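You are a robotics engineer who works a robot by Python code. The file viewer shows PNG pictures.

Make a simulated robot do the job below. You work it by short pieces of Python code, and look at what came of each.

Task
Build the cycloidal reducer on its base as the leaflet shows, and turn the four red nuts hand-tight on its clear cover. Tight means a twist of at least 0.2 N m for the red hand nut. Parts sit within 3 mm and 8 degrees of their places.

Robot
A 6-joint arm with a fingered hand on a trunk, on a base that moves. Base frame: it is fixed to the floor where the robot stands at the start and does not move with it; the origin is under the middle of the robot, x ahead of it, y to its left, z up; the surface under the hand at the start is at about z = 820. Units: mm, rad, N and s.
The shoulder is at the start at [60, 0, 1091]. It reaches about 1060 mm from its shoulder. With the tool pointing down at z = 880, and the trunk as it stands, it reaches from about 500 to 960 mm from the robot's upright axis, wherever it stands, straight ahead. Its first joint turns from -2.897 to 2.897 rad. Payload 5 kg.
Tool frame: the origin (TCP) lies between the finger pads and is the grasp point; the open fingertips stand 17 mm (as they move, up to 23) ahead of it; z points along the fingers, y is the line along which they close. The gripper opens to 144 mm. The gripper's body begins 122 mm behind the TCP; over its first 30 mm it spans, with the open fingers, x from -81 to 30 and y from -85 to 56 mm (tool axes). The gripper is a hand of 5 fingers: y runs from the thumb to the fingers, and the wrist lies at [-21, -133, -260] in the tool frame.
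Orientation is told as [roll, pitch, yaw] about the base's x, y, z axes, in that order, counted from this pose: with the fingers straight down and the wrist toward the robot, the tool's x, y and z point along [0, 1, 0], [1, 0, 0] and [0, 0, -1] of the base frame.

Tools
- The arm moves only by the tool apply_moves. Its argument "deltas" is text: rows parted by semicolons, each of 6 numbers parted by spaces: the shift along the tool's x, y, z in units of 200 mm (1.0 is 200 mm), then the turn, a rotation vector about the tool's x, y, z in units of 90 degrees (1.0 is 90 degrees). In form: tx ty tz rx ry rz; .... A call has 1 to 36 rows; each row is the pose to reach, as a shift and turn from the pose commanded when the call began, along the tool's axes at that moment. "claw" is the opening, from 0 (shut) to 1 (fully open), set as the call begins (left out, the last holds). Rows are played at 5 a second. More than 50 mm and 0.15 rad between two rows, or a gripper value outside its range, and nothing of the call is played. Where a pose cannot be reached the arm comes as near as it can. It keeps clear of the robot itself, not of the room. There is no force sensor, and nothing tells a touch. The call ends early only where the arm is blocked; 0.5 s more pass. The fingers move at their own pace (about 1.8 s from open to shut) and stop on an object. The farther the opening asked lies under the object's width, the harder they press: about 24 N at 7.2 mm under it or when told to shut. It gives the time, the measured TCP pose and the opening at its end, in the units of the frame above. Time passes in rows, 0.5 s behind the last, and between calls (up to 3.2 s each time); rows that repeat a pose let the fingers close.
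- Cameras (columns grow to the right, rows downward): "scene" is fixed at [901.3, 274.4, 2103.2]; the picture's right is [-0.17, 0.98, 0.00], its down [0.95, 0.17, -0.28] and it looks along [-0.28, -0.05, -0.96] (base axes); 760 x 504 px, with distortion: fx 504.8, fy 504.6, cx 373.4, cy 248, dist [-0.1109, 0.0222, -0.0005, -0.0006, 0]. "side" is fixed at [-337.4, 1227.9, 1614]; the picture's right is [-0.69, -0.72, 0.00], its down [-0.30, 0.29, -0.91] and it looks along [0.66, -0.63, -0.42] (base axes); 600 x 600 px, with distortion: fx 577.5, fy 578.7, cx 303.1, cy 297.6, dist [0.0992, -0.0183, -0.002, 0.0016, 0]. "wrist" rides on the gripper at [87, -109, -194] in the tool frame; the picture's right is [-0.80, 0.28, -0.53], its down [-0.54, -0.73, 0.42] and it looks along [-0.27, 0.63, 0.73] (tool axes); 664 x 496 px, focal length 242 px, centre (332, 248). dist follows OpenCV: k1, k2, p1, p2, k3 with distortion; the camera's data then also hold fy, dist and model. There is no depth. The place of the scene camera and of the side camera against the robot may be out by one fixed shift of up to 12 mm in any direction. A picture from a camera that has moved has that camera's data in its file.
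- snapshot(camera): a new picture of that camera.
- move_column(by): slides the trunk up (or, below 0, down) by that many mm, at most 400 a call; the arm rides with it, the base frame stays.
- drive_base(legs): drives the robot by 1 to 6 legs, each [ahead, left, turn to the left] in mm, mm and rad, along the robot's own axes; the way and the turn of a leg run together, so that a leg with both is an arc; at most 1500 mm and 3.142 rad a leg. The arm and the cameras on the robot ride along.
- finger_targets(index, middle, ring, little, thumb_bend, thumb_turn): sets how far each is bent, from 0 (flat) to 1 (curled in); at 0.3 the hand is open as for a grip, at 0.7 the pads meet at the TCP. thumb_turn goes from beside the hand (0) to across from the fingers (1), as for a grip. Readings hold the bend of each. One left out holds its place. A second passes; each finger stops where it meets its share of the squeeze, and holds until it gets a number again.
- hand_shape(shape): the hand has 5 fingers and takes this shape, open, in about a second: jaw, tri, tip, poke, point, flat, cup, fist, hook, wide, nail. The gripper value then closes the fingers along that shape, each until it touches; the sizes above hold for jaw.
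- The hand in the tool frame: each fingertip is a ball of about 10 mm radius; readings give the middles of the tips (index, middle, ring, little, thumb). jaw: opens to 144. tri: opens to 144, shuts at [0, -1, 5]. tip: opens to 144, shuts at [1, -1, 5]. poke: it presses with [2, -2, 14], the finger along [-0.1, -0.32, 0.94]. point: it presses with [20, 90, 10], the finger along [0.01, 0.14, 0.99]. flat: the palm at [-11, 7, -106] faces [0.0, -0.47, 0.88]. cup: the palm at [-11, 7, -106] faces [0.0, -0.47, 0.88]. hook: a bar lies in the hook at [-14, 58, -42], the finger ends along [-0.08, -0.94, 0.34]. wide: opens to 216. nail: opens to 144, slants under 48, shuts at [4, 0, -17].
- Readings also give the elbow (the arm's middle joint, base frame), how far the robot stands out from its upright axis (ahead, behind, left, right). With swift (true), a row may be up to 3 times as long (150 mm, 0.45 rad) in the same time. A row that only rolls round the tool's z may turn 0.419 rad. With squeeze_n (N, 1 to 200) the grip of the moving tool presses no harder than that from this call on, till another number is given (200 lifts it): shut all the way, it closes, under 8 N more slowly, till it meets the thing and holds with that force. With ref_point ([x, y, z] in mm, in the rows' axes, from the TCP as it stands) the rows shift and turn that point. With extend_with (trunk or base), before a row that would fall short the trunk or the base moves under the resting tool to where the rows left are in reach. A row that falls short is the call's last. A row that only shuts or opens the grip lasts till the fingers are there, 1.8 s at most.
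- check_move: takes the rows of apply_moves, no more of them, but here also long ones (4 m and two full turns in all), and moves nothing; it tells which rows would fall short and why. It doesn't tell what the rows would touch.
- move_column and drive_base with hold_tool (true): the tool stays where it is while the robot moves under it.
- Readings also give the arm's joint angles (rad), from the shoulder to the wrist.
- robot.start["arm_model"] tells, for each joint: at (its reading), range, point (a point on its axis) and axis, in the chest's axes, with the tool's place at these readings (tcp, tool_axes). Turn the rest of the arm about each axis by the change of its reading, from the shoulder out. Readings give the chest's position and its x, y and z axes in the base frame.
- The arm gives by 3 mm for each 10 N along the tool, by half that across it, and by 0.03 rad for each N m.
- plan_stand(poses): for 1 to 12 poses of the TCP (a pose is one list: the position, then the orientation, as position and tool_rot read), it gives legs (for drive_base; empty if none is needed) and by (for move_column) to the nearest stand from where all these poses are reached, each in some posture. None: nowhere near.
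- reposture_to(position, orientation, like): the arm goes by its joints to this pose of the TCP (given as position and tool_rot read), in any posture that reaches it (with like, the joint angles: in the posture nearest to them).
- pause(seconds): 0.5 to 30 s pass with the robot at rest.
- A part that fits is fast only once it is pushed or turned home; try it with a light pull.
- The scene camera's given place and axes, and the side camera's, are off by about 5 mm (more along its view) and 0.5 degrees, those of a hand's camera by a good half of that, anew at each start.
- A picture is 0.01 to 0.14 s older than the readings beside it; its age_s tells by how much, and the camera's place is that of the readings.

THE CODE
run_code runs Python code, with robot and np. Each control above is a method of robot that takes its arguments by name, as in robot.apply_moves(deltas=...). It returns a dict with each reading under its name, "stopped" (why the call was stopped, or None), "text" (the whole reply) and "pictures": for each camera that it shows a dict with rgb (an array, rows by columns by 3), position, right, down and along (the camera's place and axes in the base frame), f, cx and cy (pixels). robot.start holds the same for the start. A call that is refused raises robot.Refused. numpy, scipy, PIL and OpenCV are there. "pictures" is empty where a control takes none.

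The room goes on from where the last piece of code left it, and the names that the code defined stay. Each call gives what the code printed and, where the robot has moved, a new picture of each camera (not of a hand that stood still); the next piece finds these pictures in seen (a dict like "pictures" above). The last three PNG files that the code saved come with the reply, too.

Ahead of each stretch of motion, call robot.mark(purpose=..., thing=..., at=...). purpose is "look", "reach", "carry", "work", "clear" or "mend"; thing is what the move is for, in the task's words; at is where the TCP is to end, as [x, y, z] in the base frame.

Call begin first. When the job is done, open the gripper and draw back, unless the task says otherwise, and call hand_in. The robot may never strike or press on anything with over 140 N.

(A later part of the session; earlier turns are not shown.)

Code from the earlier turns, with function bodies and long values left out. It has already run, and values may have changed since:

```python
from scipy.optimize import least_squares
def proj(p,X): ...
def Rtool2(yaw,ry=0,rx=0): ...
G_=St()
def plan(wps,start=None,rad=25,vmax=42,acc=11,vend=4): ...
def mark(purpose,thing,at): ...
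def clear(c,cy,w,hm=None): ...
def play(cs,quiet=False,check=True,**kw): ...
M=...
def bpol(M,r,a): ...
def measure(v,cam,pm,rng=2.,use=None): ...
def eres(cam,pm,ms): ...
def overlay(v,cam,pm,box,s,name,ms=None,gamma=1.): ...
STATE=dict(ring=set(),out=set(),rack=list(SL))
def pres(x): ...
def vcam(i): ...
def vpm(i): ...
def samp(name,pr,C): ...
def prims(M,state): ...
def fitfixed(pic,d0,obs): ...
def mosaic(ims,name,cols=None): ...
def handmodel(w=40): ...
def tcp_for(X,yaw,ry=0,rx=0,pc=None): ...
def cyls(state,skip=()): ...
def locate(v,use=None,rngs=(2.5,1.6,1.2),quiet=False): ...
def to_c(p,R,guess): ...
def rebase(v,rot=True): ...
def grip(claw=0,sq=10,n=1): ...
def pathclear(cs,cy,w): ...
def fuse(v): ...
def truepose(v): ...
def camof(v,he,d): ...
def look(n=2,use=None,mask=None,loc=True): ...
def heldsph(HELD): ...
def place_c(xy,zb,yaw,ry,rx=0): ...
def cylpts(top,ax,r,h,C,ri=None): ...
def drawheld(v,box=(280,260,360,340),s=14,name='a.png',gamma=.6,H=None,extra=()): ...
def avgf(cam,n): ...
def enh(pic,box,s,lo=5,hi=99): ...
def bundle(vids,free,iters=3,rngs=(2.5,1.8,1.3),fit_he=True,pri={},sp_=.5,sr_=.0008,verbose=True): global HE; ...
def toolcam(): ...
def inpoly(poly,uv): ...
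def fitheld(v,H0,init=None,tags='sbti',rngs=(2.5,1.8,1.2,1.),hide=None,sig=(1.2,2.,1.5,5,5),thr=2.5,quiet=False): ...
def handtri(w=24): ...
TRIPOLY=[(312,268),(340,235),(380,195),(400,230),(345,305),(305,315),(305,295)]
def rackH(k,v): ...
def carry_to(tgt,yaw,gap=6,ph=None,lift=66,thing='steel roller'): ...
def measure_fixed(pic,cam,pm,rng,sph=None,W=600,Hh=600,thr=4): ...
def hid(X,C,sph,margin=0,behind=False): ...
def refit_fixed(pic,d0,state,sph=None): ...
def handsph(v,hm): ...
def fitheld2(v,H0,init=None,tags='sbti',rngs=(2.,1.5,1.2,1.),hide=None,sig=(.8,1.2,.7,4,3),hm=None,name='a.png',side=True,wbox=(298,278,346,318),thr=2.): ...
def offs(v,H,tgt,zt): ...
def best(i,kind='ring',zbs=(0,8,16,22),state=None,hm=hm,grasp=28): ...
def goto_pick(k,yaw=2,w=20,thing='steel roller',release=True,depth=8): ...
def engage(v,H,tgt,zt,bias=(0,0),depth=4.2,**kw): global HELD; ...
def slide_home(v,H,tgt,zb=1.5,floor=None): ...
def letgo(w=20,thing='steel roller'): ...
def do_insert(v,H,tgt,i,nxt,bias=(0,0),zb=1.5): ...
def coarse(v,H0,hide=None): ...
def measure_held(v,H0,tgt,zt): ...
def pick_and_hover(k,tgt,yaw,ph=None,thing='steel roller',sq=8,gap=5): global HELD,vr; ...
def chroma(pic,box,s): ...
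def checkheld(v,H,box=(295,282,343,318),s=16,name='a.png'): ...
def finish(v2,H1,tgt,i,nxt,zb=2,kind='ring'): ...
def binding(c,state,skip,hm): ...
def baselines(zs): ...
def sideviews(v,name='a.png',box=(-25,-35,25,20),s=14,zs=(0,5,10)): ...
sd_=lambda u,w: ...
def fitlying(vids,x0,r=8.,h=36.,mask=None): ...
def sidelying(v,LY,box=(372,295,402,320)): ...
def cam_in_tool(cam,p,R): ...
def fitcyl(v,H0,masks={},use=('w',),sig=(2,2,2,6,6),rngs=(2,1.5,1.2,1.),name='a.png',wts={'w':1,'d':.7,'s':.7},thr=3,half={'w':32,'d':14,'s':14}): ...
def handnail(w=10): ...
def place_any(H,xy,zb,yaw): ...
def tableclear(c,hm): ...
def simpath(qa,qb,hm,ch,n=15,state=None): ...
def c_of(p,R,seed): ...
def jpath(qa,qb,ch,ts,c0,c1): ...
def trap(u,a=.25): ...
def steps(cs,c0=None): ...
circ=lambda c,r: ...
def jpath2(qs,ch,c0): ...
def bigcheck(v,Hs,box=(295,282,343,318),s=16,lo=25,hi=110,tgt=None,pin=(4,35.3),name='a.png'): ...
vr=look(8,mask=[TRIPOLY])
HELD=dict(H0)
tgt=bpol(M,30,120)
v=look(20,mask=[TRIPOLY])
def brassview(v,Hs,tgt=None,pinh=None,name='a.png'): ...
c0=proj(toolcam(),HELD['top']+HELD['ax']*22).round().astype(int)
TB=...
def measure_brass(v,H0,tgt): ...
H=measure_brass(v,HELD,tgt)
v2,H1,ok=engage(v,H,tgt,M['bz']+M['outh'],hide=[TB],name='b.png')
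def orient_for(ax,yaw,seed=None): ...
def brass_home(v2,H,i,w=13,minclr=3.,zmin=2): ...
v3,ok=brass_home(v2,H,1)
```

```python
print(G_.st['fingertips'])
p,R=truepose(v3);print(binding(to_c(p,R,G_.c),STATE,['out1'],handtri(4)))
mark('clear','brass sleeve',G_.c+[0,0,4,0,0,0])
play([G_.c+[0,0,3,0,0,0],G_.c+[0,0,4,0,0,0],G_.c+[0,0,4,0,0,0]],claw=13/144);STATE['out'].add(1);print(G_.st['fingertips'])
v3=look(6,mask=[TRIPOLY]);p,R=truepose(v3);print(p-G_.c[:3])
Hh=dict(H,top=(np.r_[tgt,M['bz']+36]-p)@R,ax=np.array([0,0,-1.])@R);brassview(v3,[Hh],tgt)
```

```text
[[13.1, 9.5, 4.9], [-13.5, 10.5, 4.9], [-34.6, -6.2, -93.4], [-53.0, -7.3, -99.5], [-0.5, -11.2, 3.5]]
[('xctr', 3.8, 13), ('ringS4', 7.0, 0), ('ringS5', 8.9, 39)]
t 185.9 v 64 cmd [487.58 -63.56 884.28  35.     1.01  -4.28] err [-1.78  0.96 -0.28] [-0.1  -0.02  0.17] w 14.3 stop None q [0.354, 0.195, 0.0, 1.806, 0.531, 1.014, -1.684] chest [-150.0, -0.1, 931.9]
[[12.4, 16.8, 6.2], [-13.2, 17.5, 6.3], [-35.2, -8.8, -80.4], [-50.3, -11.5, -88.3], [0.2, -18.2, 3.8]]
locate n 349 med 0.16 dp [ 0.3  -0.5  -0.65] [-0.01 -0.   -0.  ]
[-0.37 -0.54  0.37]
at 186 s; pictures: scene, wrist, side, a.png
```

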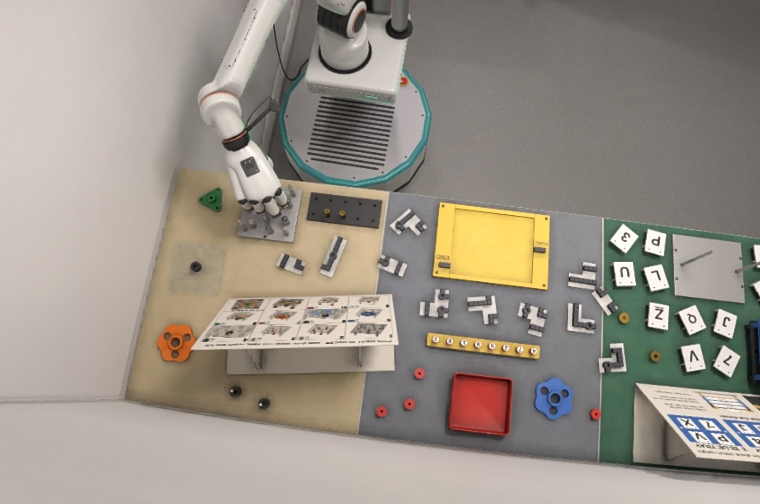

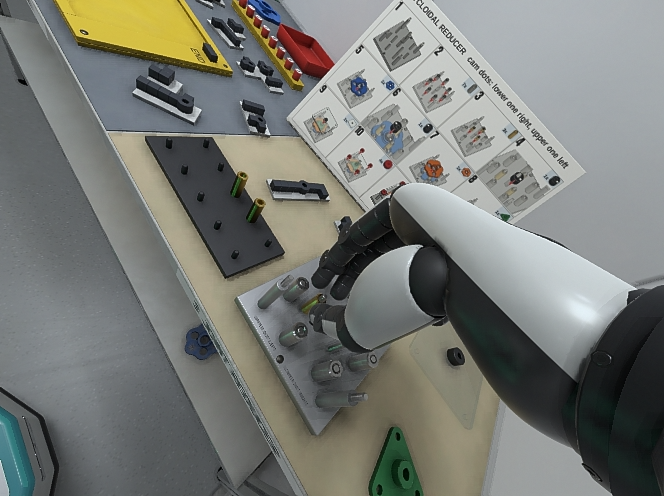

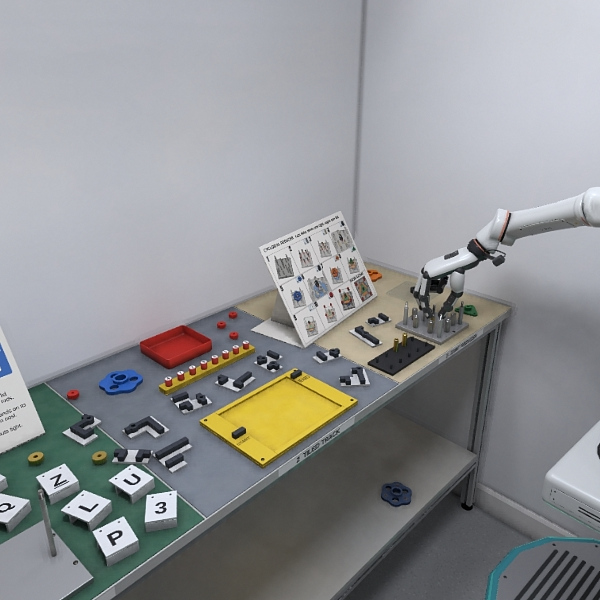

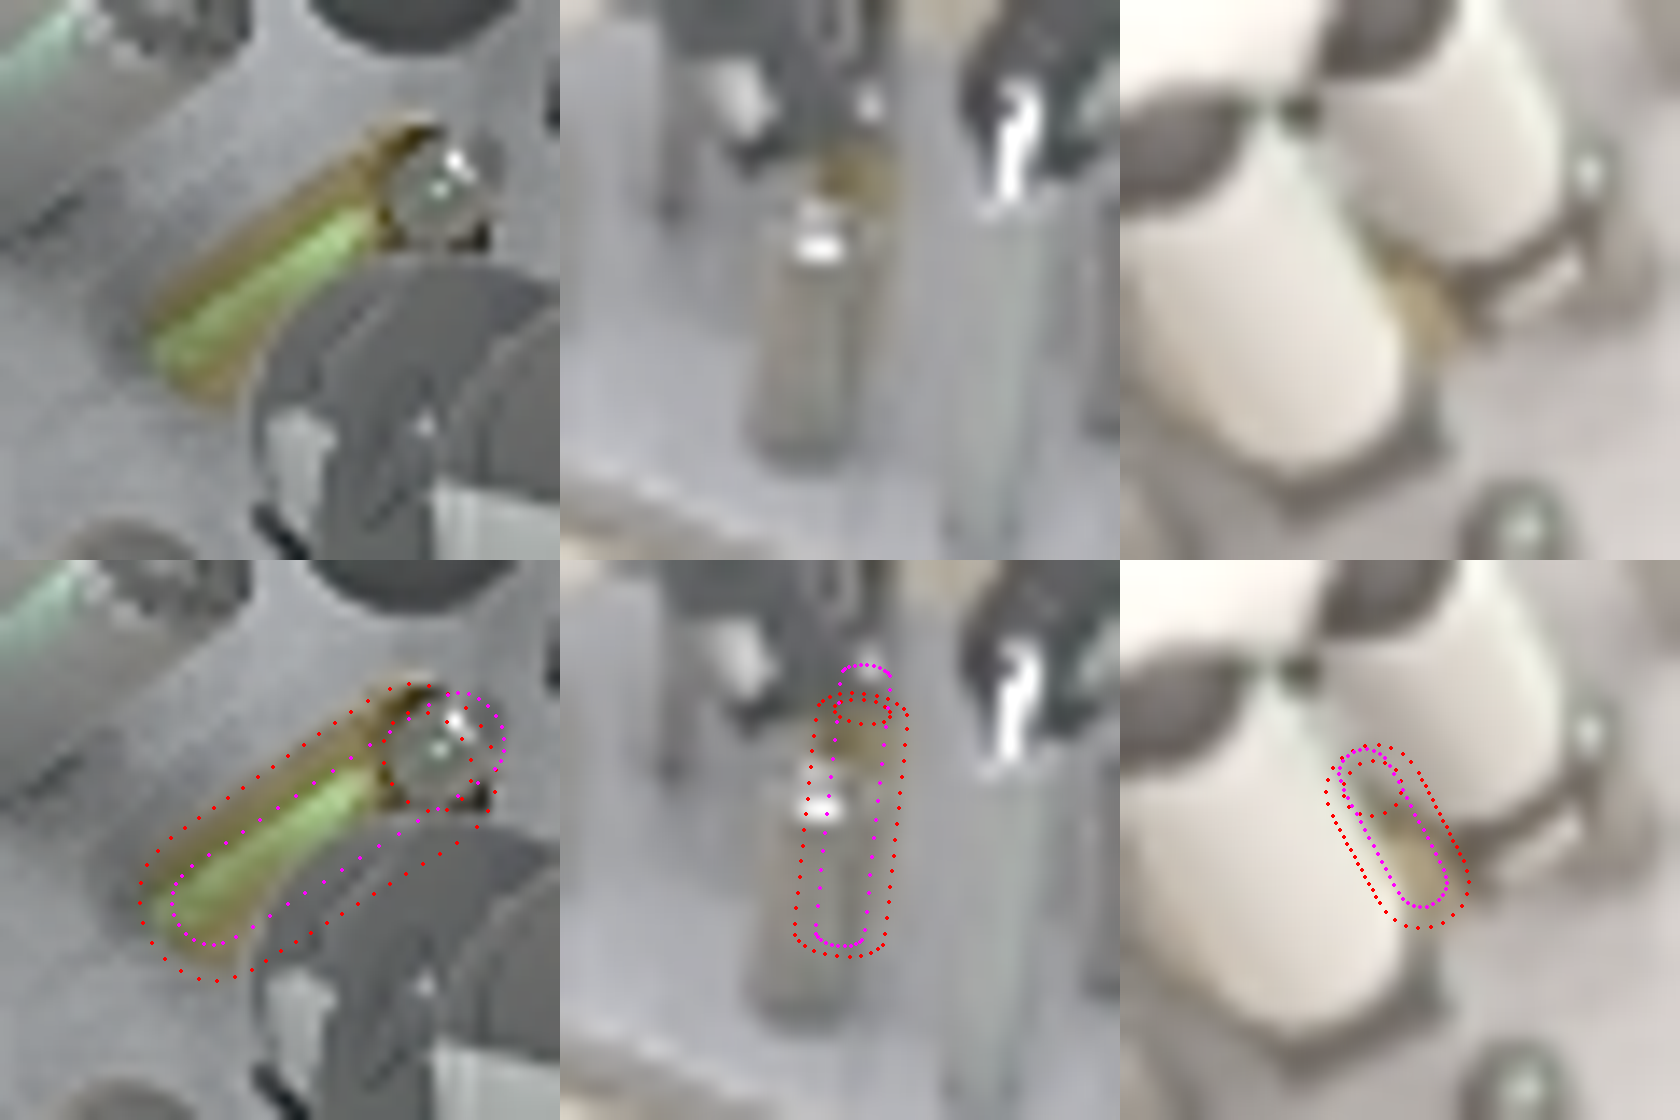

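```python
HB=dict(H)
def brass_fetch(k,i,yaw):
    global HELD,vr
    g=goto_pick(k,release=False,thing='brass sleeve',w=18,depth=7.5);vr=look(2,mask=[TRIPOLY]);e=truepose(vr)[0]-g[:3];print('true-g',e)
    if np.abs(e[:2]).max()>2.2: raise RuntimeError('off')
    grip(0,8);print(G_.st['fingertips']);vr=look(4,mask=[TRIPOLY]);rebase(vr,rot=False)
    H0=rackH(k,vr);print('rack pos in tool',H0['top']+7*H0['ax'])
    HELD=dict(HB);HELD['top']=np.r_[HB['top'][:2],H0['top'][2]]
    STATE['rack'].remove(k);tgt=bpol(M,30,120*i)
    carry_to(tgt,yaw,gap=5,ph=M['outh'],thing='brass sleeve');print(G_.st['fingertips'])
    v=look(16,mask=[TRIPOLY]);p,R=truepose(v);print('true-cmd',p-G_.c[:3])
    return v,measure_brass(v,HELD,tgt),tgt
rebase(v3,rot=False)
v,H,tgt=brass_fetch('b1',2,-55)
```

```text
true-cmd [-0.37 -0.54  0.37  0.11 -0.12  0.05]
L 916 15 [ 8. 11. 20. 20. 10. 13. 35. 44. 41. 41. 36. 22.  7.  4.]
t 189.3 v 65 cmd [487.18  71.04 857.9    2.     0.     0.  ] err [-1.98  0.86  0.1 ] [-0.4  -0.01  0.23] w 17.9 stop None q [-0.103, 0.077, 0.0, 1.993, -0.232, 0.496, 0.021] chest [-150.1, 0.4, 931.9]
locate n 256 med 0.16 dp [ 0.99 -0.53  0.02] [-0.02 -0.03 -0.  ]
true-g [-0.32  0.23 -0.  ]
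t 190.4 v 66 cmd [487.18  71.04 857.9    2.     0.     0.  ] err [-1.98  0.76 -0.1 ] [-0.28 -0.07  0.12] w 1.9 stop None q [-0.103, 0.077, 0.0, 1.993, -0.232, 0.496, 0.021] chest [-150.1, 0.4, 931.9]
[12.8, 8.9, 5.3] [0.8, -12.5, 3.8]
[[12.8, 8.9, 5.3], [-13.2, 12.1, 6.6], [-34.5, -9.6, -82.2], [-50.9, -10.1, -90.9], [0.8, -12.5, 3.8]]
locate n 255 med 0.17 dp [ 0.98 -0.56  0.  ] [-0.04 -0.02  0.02]
true-cmd [-0.3   0.12 -0.16  0.16 -0.33 -0.07]
rack pos in tool [-0.12  3.09  4.85]
lift 74 19 [15. 18. 30. 39. 50. 59. 70. 57. 43. 33. 26. 25. 13.  9. 11. 15. 17. 10.]
t 194.7 v 67 cmd [ 493.6  -109.94  909.07  -55.      0.      0.  ] err [-1.    0.44 -1.17] [-0.13 -0.02 -0.18] w 1.8 stop None q [0.026, 0.147, 0.0, 1.778, -0.949, 1.068, 0.983] chest [-150.0, 0.1, 931.9]
[[12.8, 8.9, 5.3], [-13.3, 11.4, 5.1], [-36.7, -6.2, -93.2], [-53.2, -6.7, -98.9], [0.8, -12.5, 3.8]]
locate n 369 med 0.16 dp [ 0.15 -0.33  0.41] [0.   0.   0.06]
true-cmd [-0.25  0.81  0.32]
held x [-1.15 -0.57  0.    2.7   2.59] n [{'s': 8, 'b': 5, 't': 9, 'i': 14}] grasp pt [-1.5   4.36  4.77] ax [ 1.69 -1.69] bottom [-0.64  3.5  33.94] sd [0.31 0.52 0.47]
bottom-pin [0.35 0.24 5.32] lean deg [0.41 2.22]
held x [-0.91 -0.34 -0.05  2.15  2.1 ] n [{'s': 8, 'b': 5, 't': 10, 'i': 0}] grasp pt [-1.26  4.59  4.73] ax [ 1.14 -2.19] bottom [-0.67  3.48 33.9 ] sd [0.31 0.53 0.48]
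bottom-pin [0.31 0.23 5.36] lean deg [-0.32  2.31]
held x [-1.15 -0.57  0.    2.7   2.59] n [{'s': 8, 'b': 5, 't': 9, 'i': 14}, {'s': 0, 'b': 0, 't': 0, 'i': 0}] grasp pt [-1.5   4.36  4.77] ax [ 1.69 -1.69] bottom [-0.64  3.5  33.94] sd [0.31 0.52 0.47]
bottom-pin [0.35 0.24 5.32] lean deg [0.41 2.22]
bottom-pin [0.34 0.24 5.33] lean deg [0.17 2.25]
at 195 s; pictures: scene, wrist, side, b.png, a.png
```

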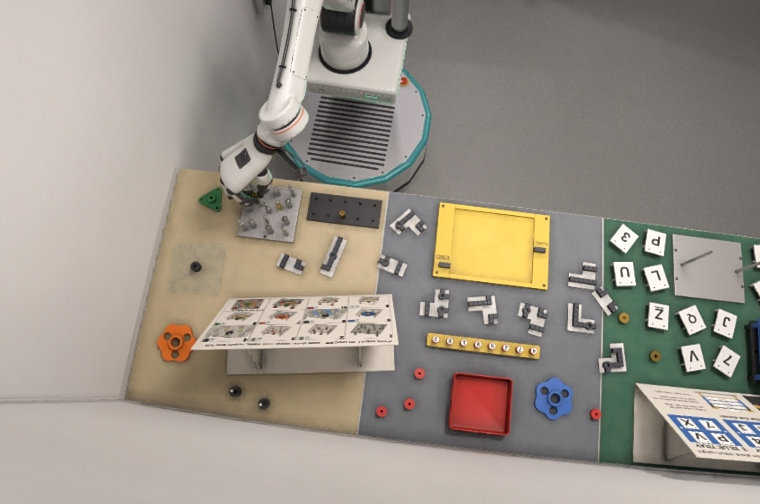

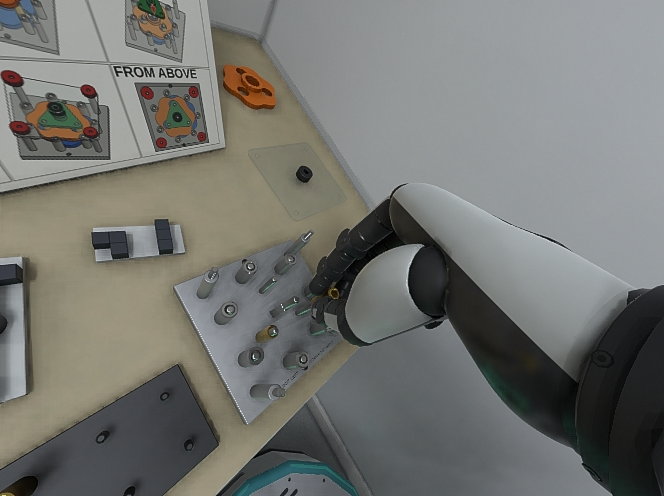

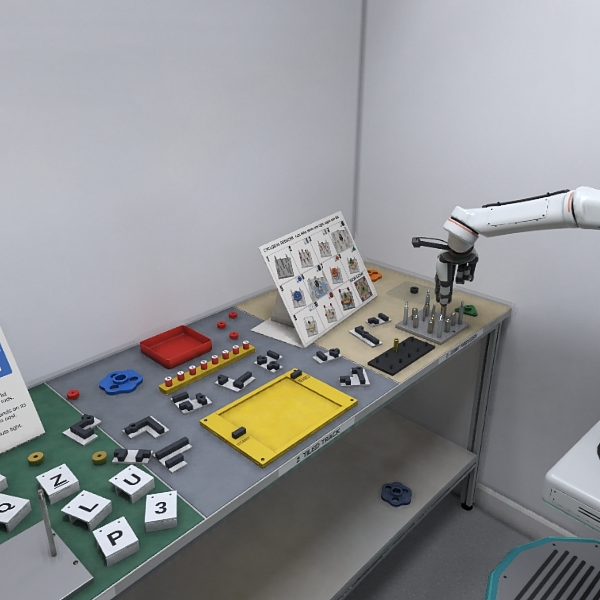

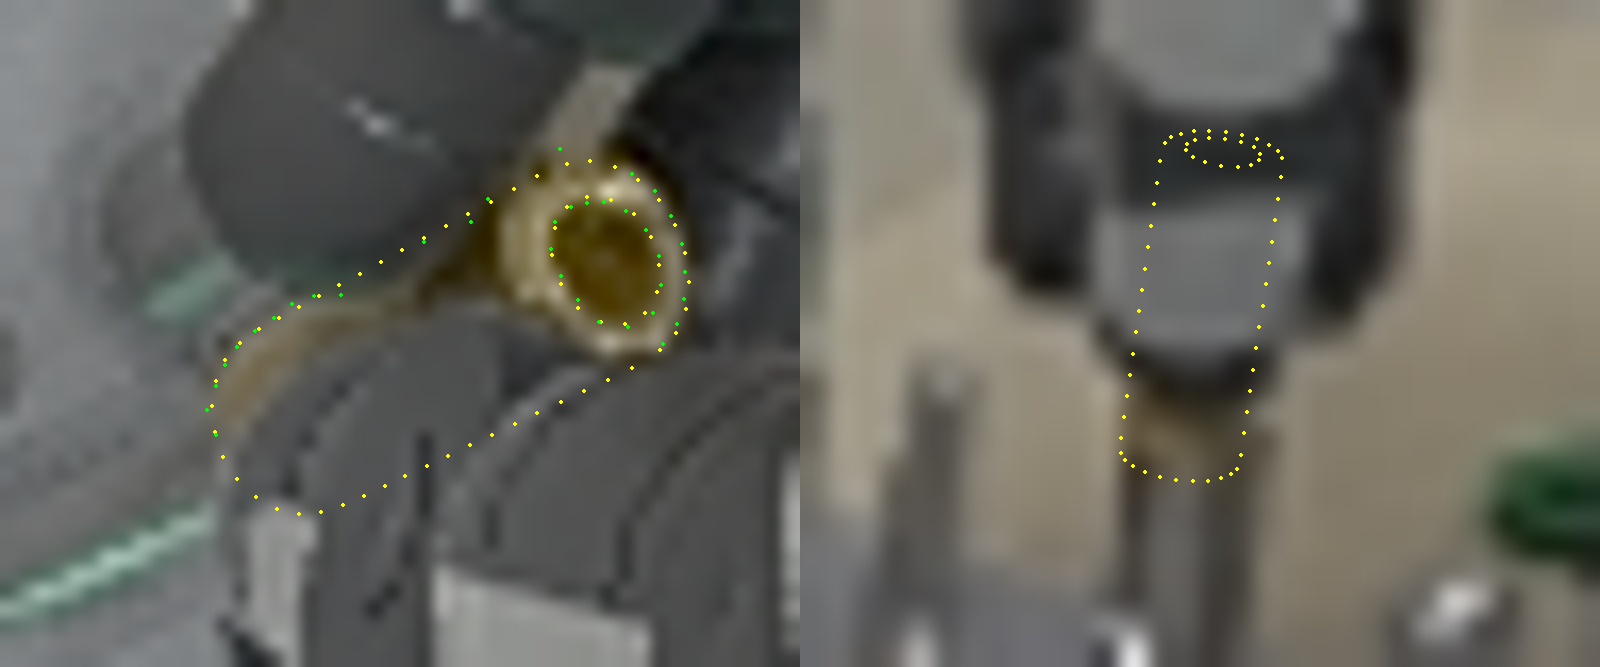

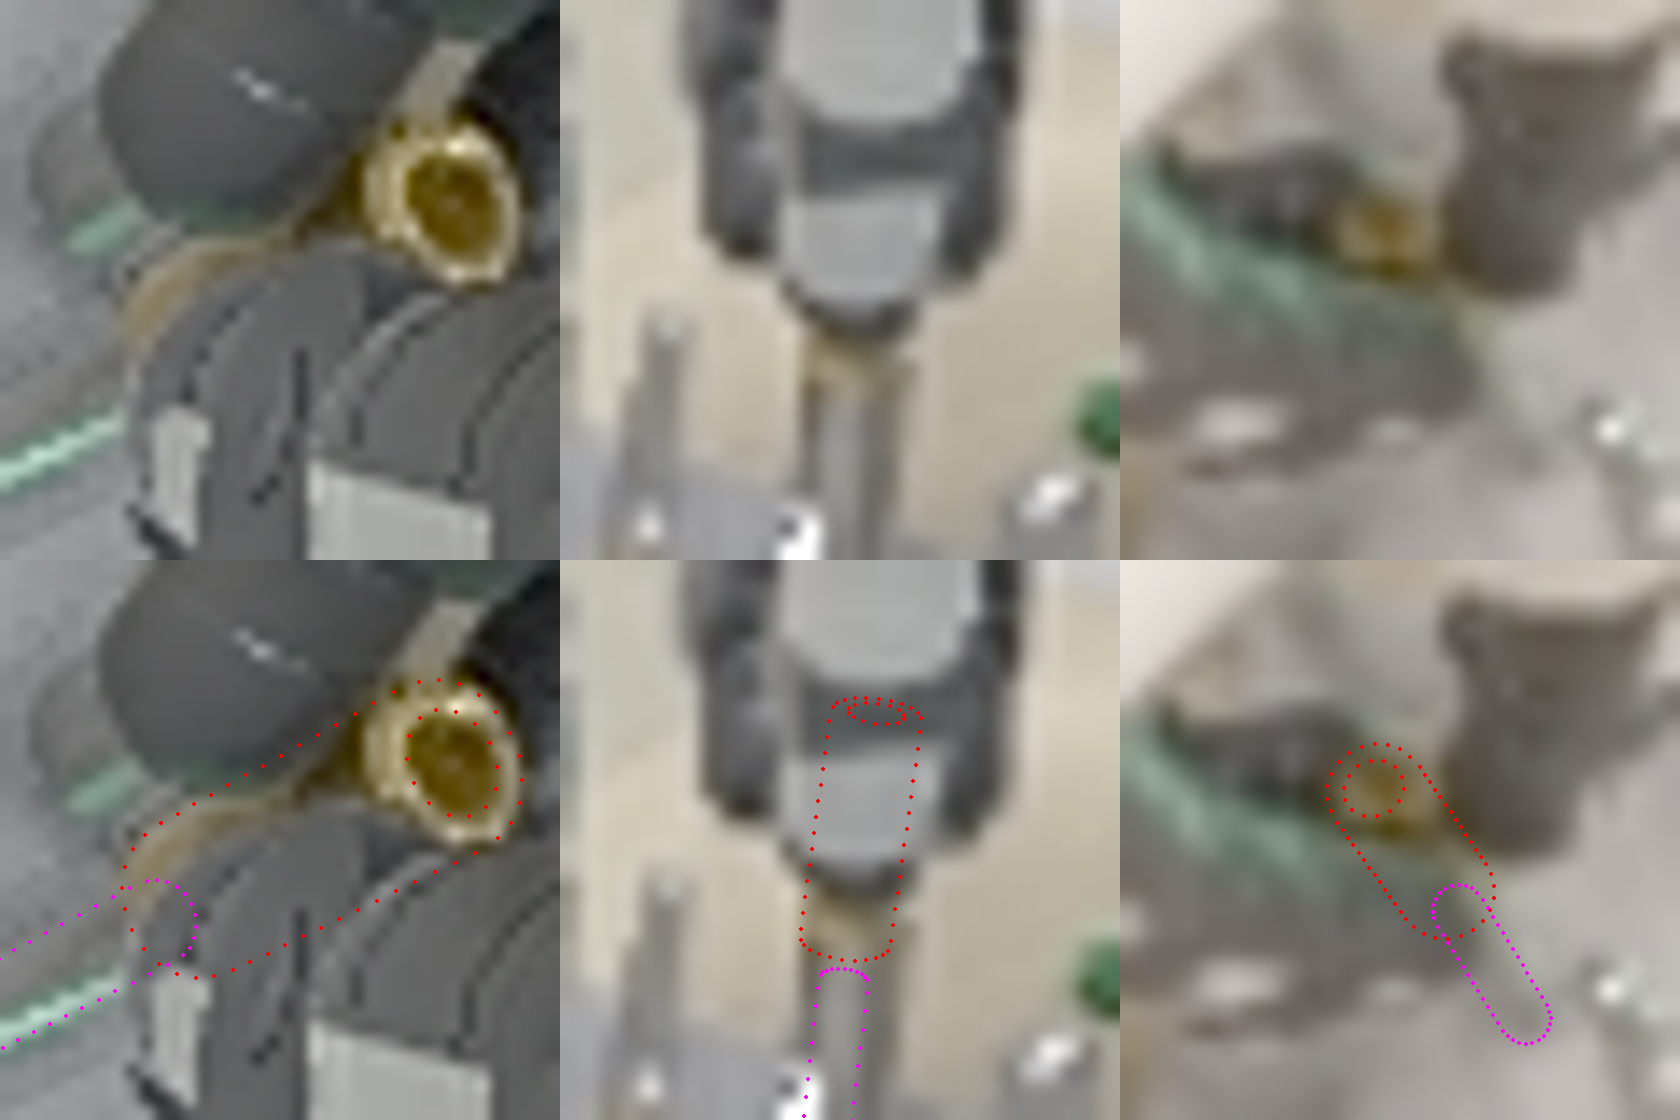

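```python
v2,H1,ok=engage(v,H,tgt,M['bz']+M['outh'],hide=[TB],name='b.png');print(ok)
if ok:
    v3,ok=brass_home(v2,H,2,minclr=8,zmin=18)
else: brassview(v2,[H1,H],tgt)
```

```text
true-cmd [-0.25  0.81  0.32 -0.06 -0.08 -0.1 ]
bottom-pin [0.34 0.24 5.33] lean deg [0.17 2.25]
t 196.4 v 68 cmd [ 493.01 -109.37  899.85  -55.      0.      0.  ] err [-2.11  0.27  0.15] [-0.13 -0.02 -0.18] w 1.8 stop None q [0.024, 0.15, 0.0, 1.796, -0.955, 1.049, 1.007] chest [-150.0, 0.1, 931.9]
locate n 347 med 0.15 dp [ 0.91 -0.24 -0.31] [-0.01 -0.01  0.02]
held x [-0.2   0.15  0.14 -0.5   2.3 ] n [{'s': 9, 'b': 5, 't': 10, 'i': 14}] grasp pt [-1.62  4.59  4.9 ] ax [1.01 0.44] bottom [-1.1   4.81 34.1 ] sd [0.48 0.74 1.02]
bottom-pin [ 0.2  -0.77 -4.02] lean deg [1.09 0.07]
finger change 0.0 hand dz 0.34 top shift px [-0.    0.22]
True
true-cmd [-0.2   0.58  0.34 -0.06 -0.08 -0.13]
zb 18 [ 493.1  -108.04  879.94  -55.     -1.51   -1.85] [('ringS0', 8.8, 13), ('xctr', 8.9, 26), ('ringS6', 12.3, 13)]
t 197.8 v 69 cmd [ 493.1  -108.04  879.94  -55.     -1.51   -1.85] err [ 0.7  -0.06 -0.24] [-0.34  0.02 -0.07] w 2.4 stop None q [0.002, 0.176, 0.0, 1.827, -1.033, 1.03, 1.096] chest [-150.1, 0.2, 931.9]
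locate n 314 med 0.14 dp [ 0.36 -0.2  -0.59] [-0.    0.01  0.07]
true-cmd [ 0.5  -0.29 -0.16]
held x [-0.09  0.03 -0.33 -0.75  0.77] n [{'s': 11, 'b': 5, 't': 11, 'i': 14}] grasp pt [-1.52  4.47  4.43] ax [ 0.76 -1.09] bottom [-1.13  3.92 33.62] sd [0.42 0.65 1.01]
bottom-pin [ 0.34 -1.08 18.2 ] lean deg [-0.2  -1.37]
true-cmd [ 0.5  -0.29 -0.16  0.04 -0.19 -0.24]
t 199.3 v 70 cmd [ 493.6  -108.33  879.78  -55.     -1.51   -1.85] err [0.5  0.43 0.02] [-0.21  0.04  0.16] w 14.0 stop None q [0.002, 0.176, 0.0, 1.827, -1.031, 1.03, 1.096] chest [-150.0, 0.2, 931.9]
[[12.3, 16.0, 4.4], [-12.0, 17.2, 6.6], [-35.5, -9.3, -82.8], [-52.2, -10.4, -92.4], [0.1, -18.2, 3.6]]
locate n 316 med 0.14 dp [ 0.46 -0.32 -0.52] [-0.   -0.01  0.01]
at 199 s; pictures: scene, wrist, side, b.png, a.png
```

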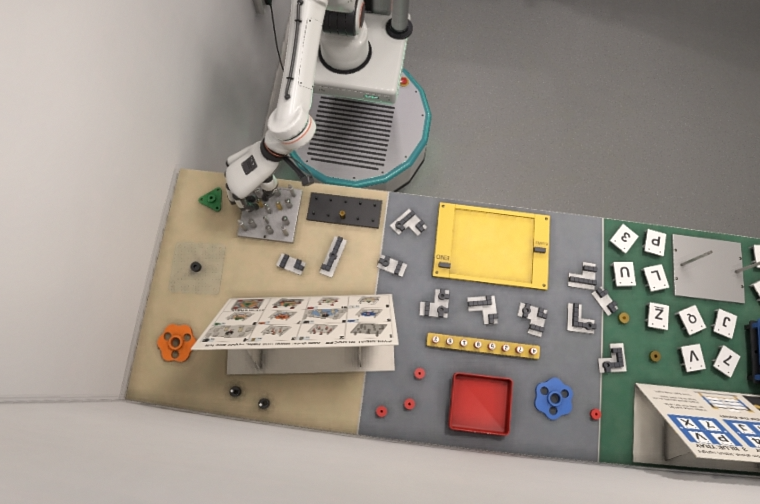

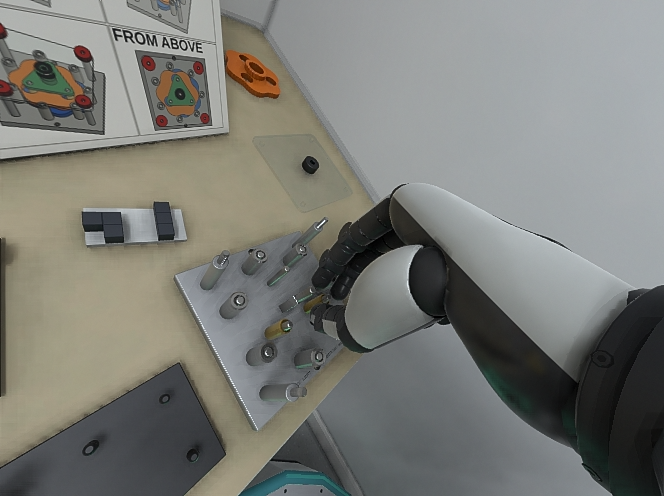

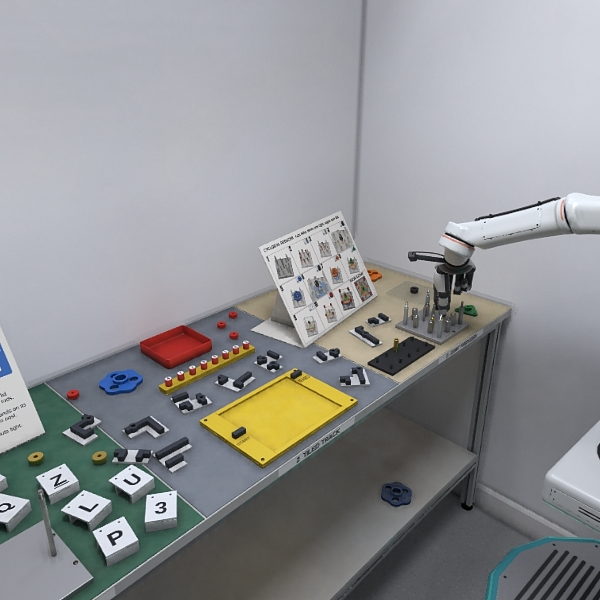

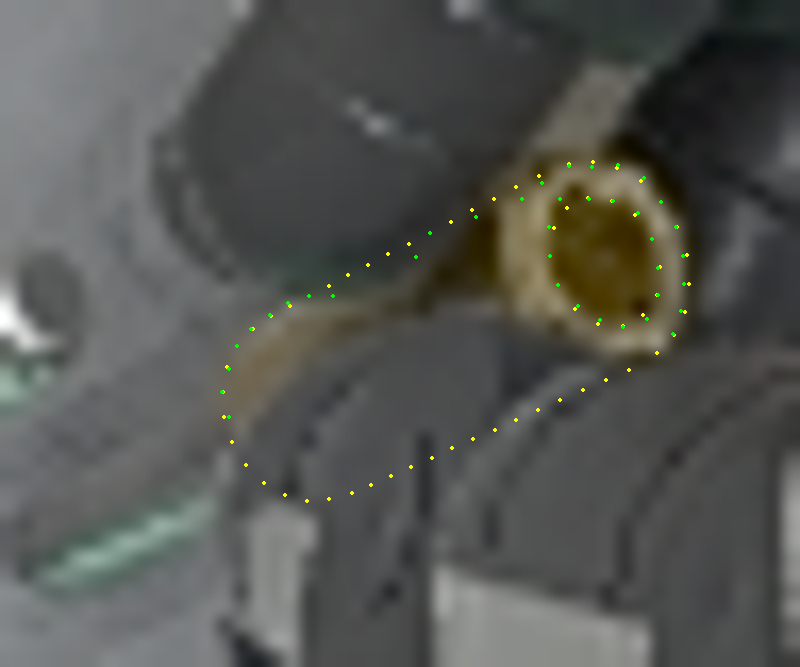

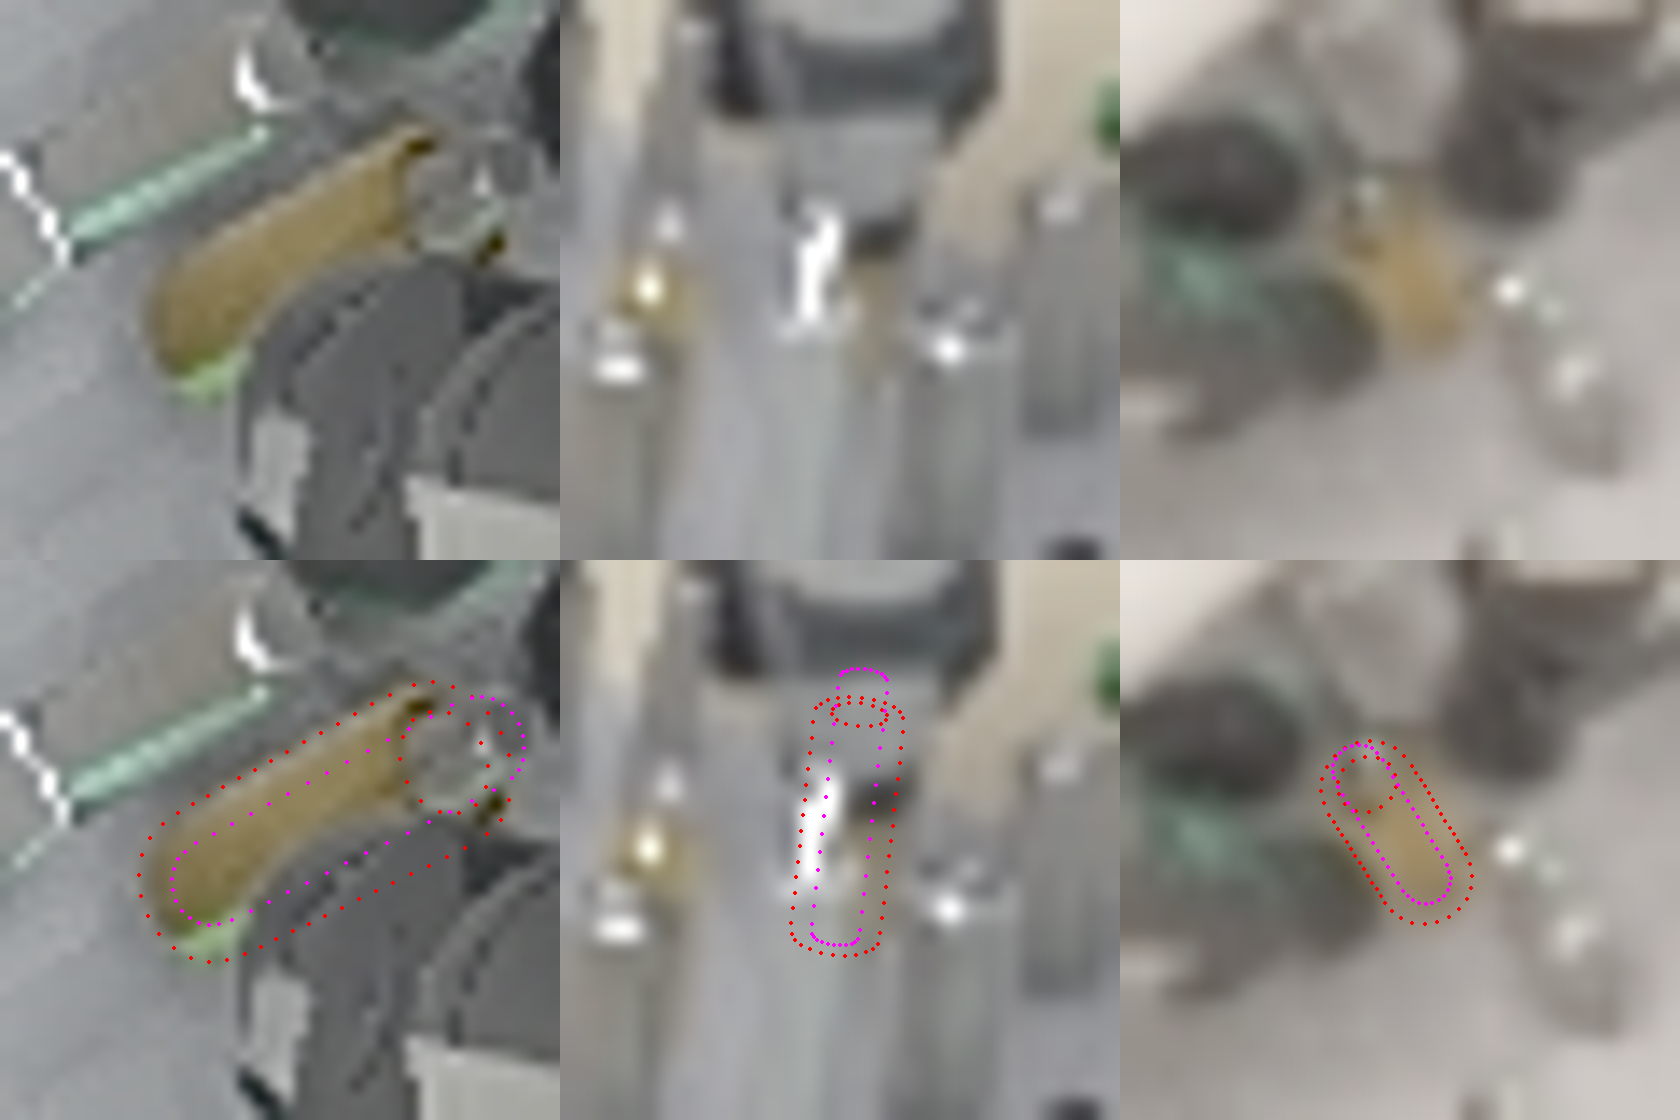

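```python
HB=dict(HB,top=(HB['top']+H['top'])/2,ax=(HB['ax']+H['ax'])/2)
rebase(v3,rot=False)
v,H,tgt=brass_fetch('b2',0,-66)
```

```text
true-cmd [ 0.36  0.16  0.    0.05 -0.12 -0.18]
L 914 19 [ 9. 10. 15. 12.  9. 10. 16. 27. 43. 57. 55. 45. 41. 40. 35. 21.  7.  4.]
t 203.5 v 71 cmd [485.23 111.05 857.9    2.     0.     0.  ] err [-1.43 -0.75 -1.7 ] [-0.12  0.23 -0.22] w 19.2 stop None q [-0.188, 0.089, 0.0, 1.981, -0.353, 0.515, 0.192] chest [-148.9, 0.8, 931.6]
locate n 238 med 0.15 dp [ 0.83 -0.38  0.5 ] [ 0.01 -0.02  0.07]
true-g [-0.37 -1.14 -0.83]
t 205.0 v 72 cmd [485.23 111.05 857.9    2.     0.     0.  ] err [-1.53 -0.85 -1.3 ] [-0.12  0.11 -0.22] w 2.7 stop None q [-0.188, 0.087, 0.0, 1.981, -0.354, 0.515, 0.194] chest [-149.0, 0.8, 931.6]
[12.0, 12.5, 5.6] [1.0, -11.1, 4.0]
[[12.0, 12.5, 5.6], [-13.0, 7.3, 4.6], [-35.7, -10.0, -86.0], [-51.1, -9.9, -94.2], [1.0, -11.1, 4.0]]
locate n 241 med 0.15 dp [ 0.71 -0.37  0.42] [ 0.01 -0.01  0.11]
true-cmd [-0.49 -1.18 -0.33  0.03 -0.15  0.08]
rack pos in tool [1.17 3.34 4.66]
lift 66 20 [75. 79. 88. 94. 95. 90. 83. 73. 61. 48. 39. 28. 18. 18. 23. 20. 18. 17. 10.]
t 209.6 v 73 cmd [537.62 -81.46 908.91 -66.     0.     0.  ] err [-1.22  0.96  0.29] [-0.13  0.01 -0.18] w 0.1 stop None q [-0.058, 0.321, 0.0, 1.55, -1.047, 1.314, 1.103] chest [-148.7, 0.5, 931.6]
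[[12.0, 12.5, 5.6], [-11.8, 5.4, 5.5], [-34.6, -6.5, -93.1], [-52.7, -8.0, -99.9], [1.0, -11.1, 4.0]]
locate n 279 med 0.18 dp [ 0.13 -0.06 -0.18] [0.02 0.01 0.13]
true-cmd [-0.56  0.89  0.61]
held x [ 0.69  0.32 -0.02 -1.27 -1.14] n [{'s': 13, 'b': 4, 't': 10, 'i': 12}] grasp pt [-0.19  5.    4.64] ax [-1.02 -4.21] bottom [-0.71  2.86 33.76] sd [0.3  0.5  0.47]
bottom-pin [-0.61  1.11  5.65] lean deg [-2.63  3.37]
held x [-0.04 -1.01  0.17  1.16  1.11] n [{'s': 13, 'b': 6, 't': 8, 'i': 0}] grasp pt [-0.93  3.66  4.75] ax [ 1.42 -1.96] bottom [-0.21  2.66 33.93] sd [0.32 0.46 0.48]
bottom-pin [-0.23  1.5   5.47] lean deg [0.52 2.31]
held x [ 0.72  0.28 -0.09 -1.29 -1.1 ] n [{'s': 13, 'b': 4, 't': 10, 'i': 12}, {'s': 2, 'b': 2, 't': 0, 'i': 0}] grasp pt [-0.16  4.97  4.57] ax [-1.03 -4.17] bottom [-0.69  2.84 33.69] sd [0.29 0.49 0.47]
bottom-pin [-0.59  1.14  5.72] lean deg [-2.62  3.33]
bottom-pin [-0.47  1.25  5.61] lean deg [-1.58  3.  ]
at 210 s; pictures: scene, wrist, side, b.png, a.png
```

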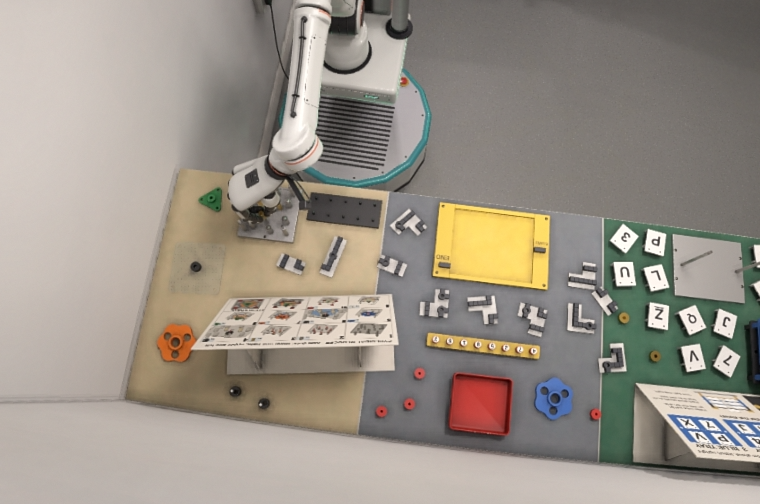

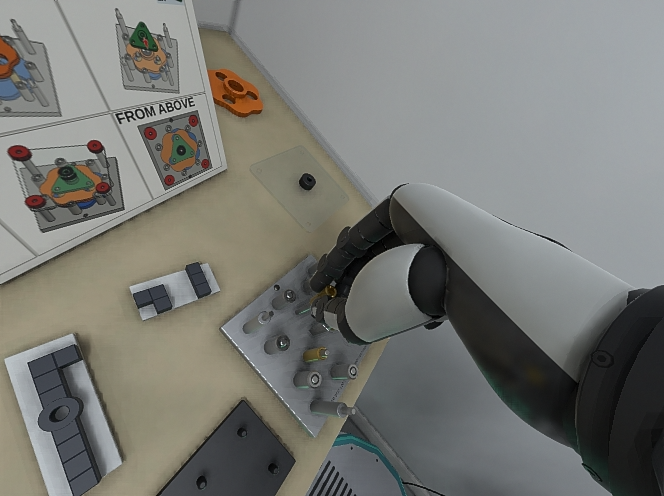

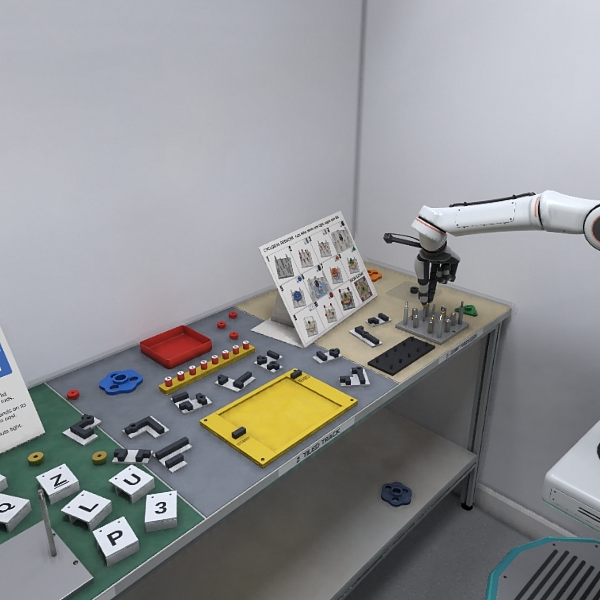

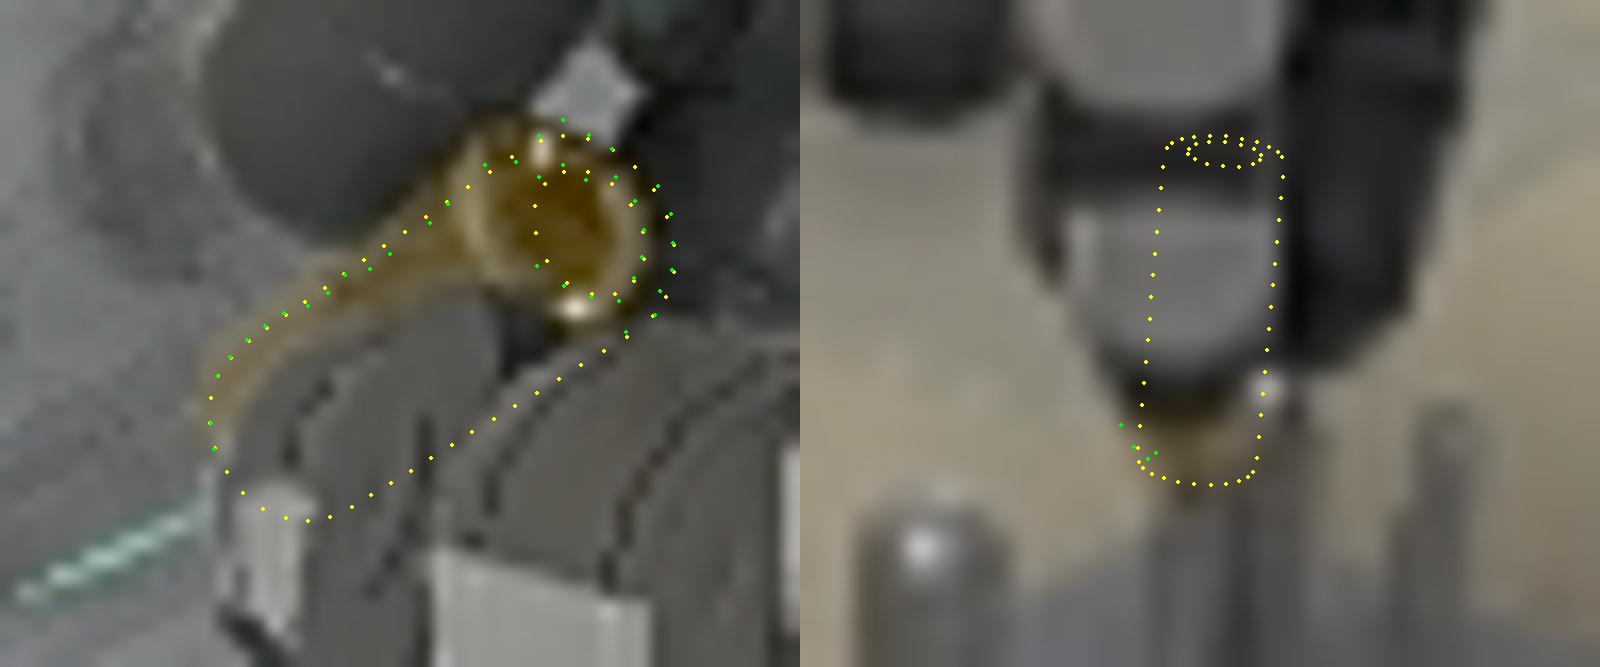

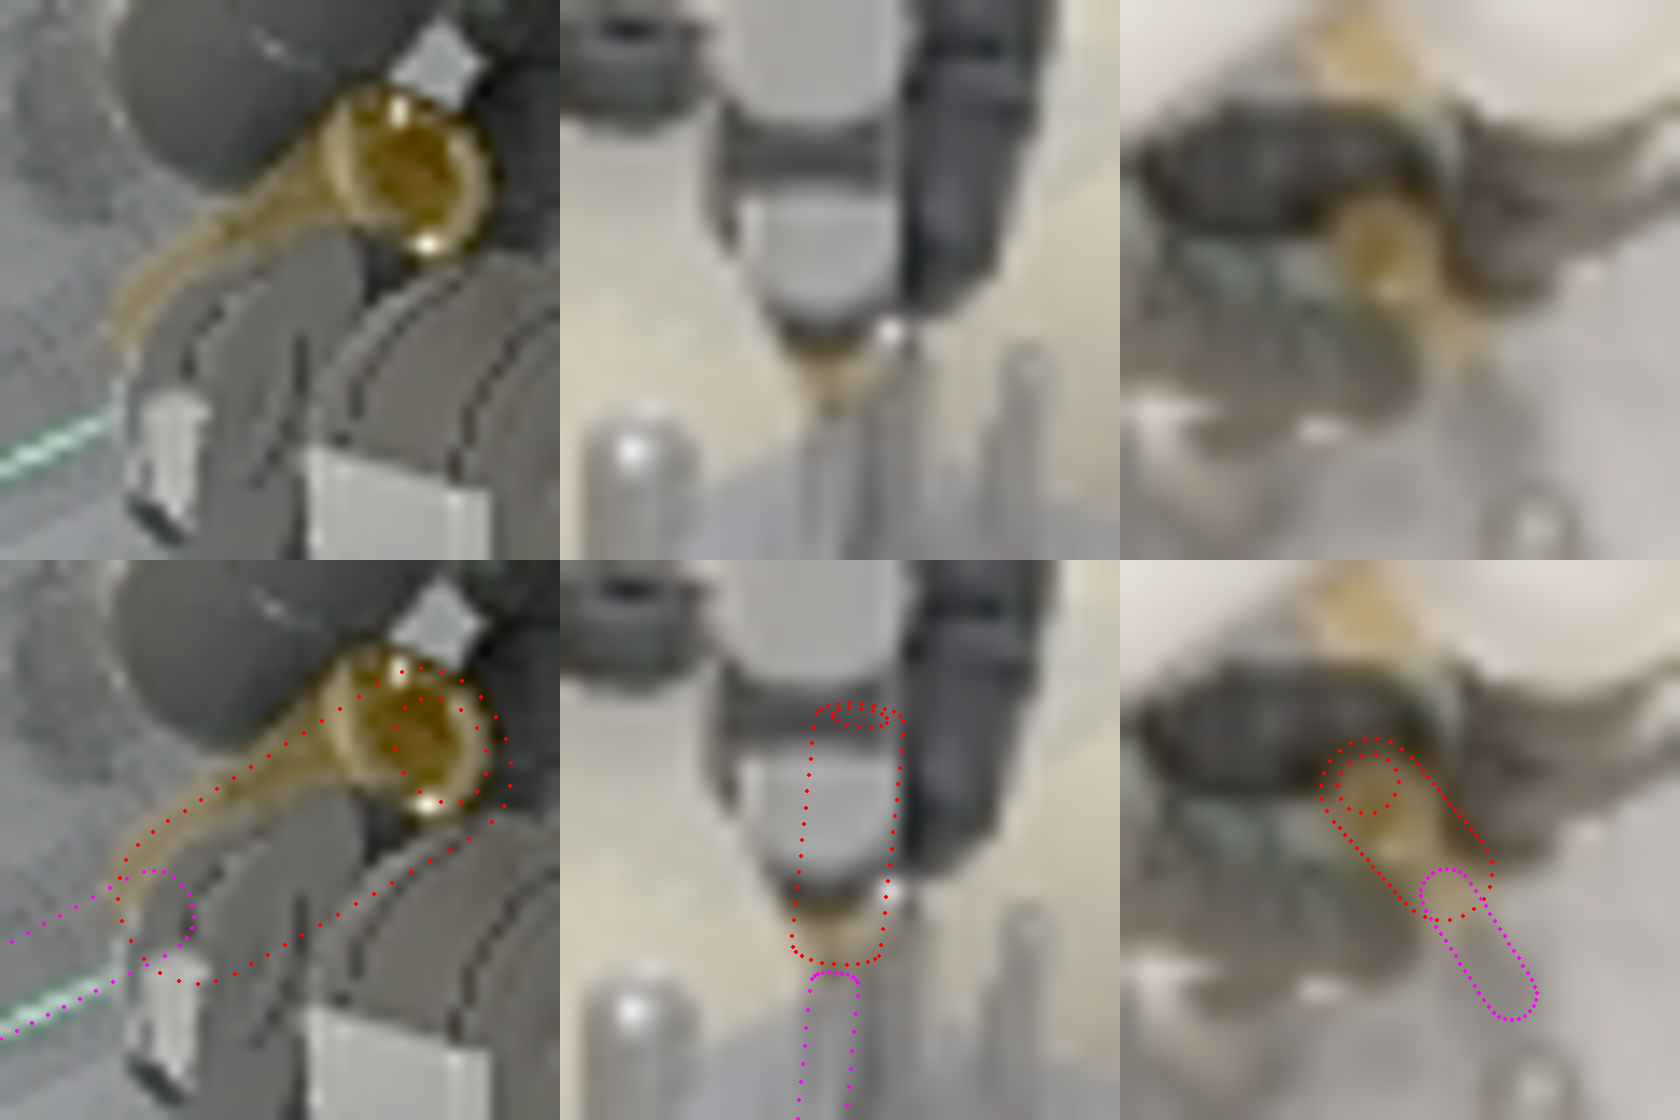

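```python
H0=dict(HELD);H0['top']=HELD['top']+[2.8,.3,0];ax=np.array([-.03,-.07,1]);H0['ax']=ax/np.linalg.norm(ax)
H=measure_brass(v,H0,tgt)
```

```text
held x [ 0.11 -0.5   0.12 -0.91  3.48] n [{'s': 15, 'b': 6, 't': 10, 'i': 13}] grasp pt [1.78 4.36 4.73] ax [-2.62 -0.53] bottom [ 0.44  4.1  33.9 ] sd [0.26 0.42 0.48]
bottom-pin [0.95 0.46 5.51] lean deg [-2.59 -0.65]
held x [ 0.33  0.24  0.06 -1.39  1.59] n [{'s': 15, 'b': 6, 't': 11, 'i': 0}] grasp pt [2.   5.1  4.72] ax [-3.1  -2.41] bottom [ 0.42  3.87 33.85] sd [0.27 0.46 0.48]
bottom-pin [0.84 0.65 5.55] lean deg [-3.79  0.88]
held x [ 0.11 -0.49  0.12 -0.93  3.51] n [{'s': 15, 'b': 6, 't': 10, 'i': 13}, {'s': 2, 'b': 1, 't': 0, 'i': 0}] grasp pt [1.78 4.37 4.73] ax [-2.65 -0.5 ] bottom [ 0.43  4.11 33.89] sd [0.25 0.41 0.47]
bottom-pin [0.95 0.44 5.51] lean deg [-2.6  -0.68]
bottom-pin [0.91 0.51 5.52] lean deg [-2.99 -0.15]
at 210 s; pictures: b.png, a.png
```

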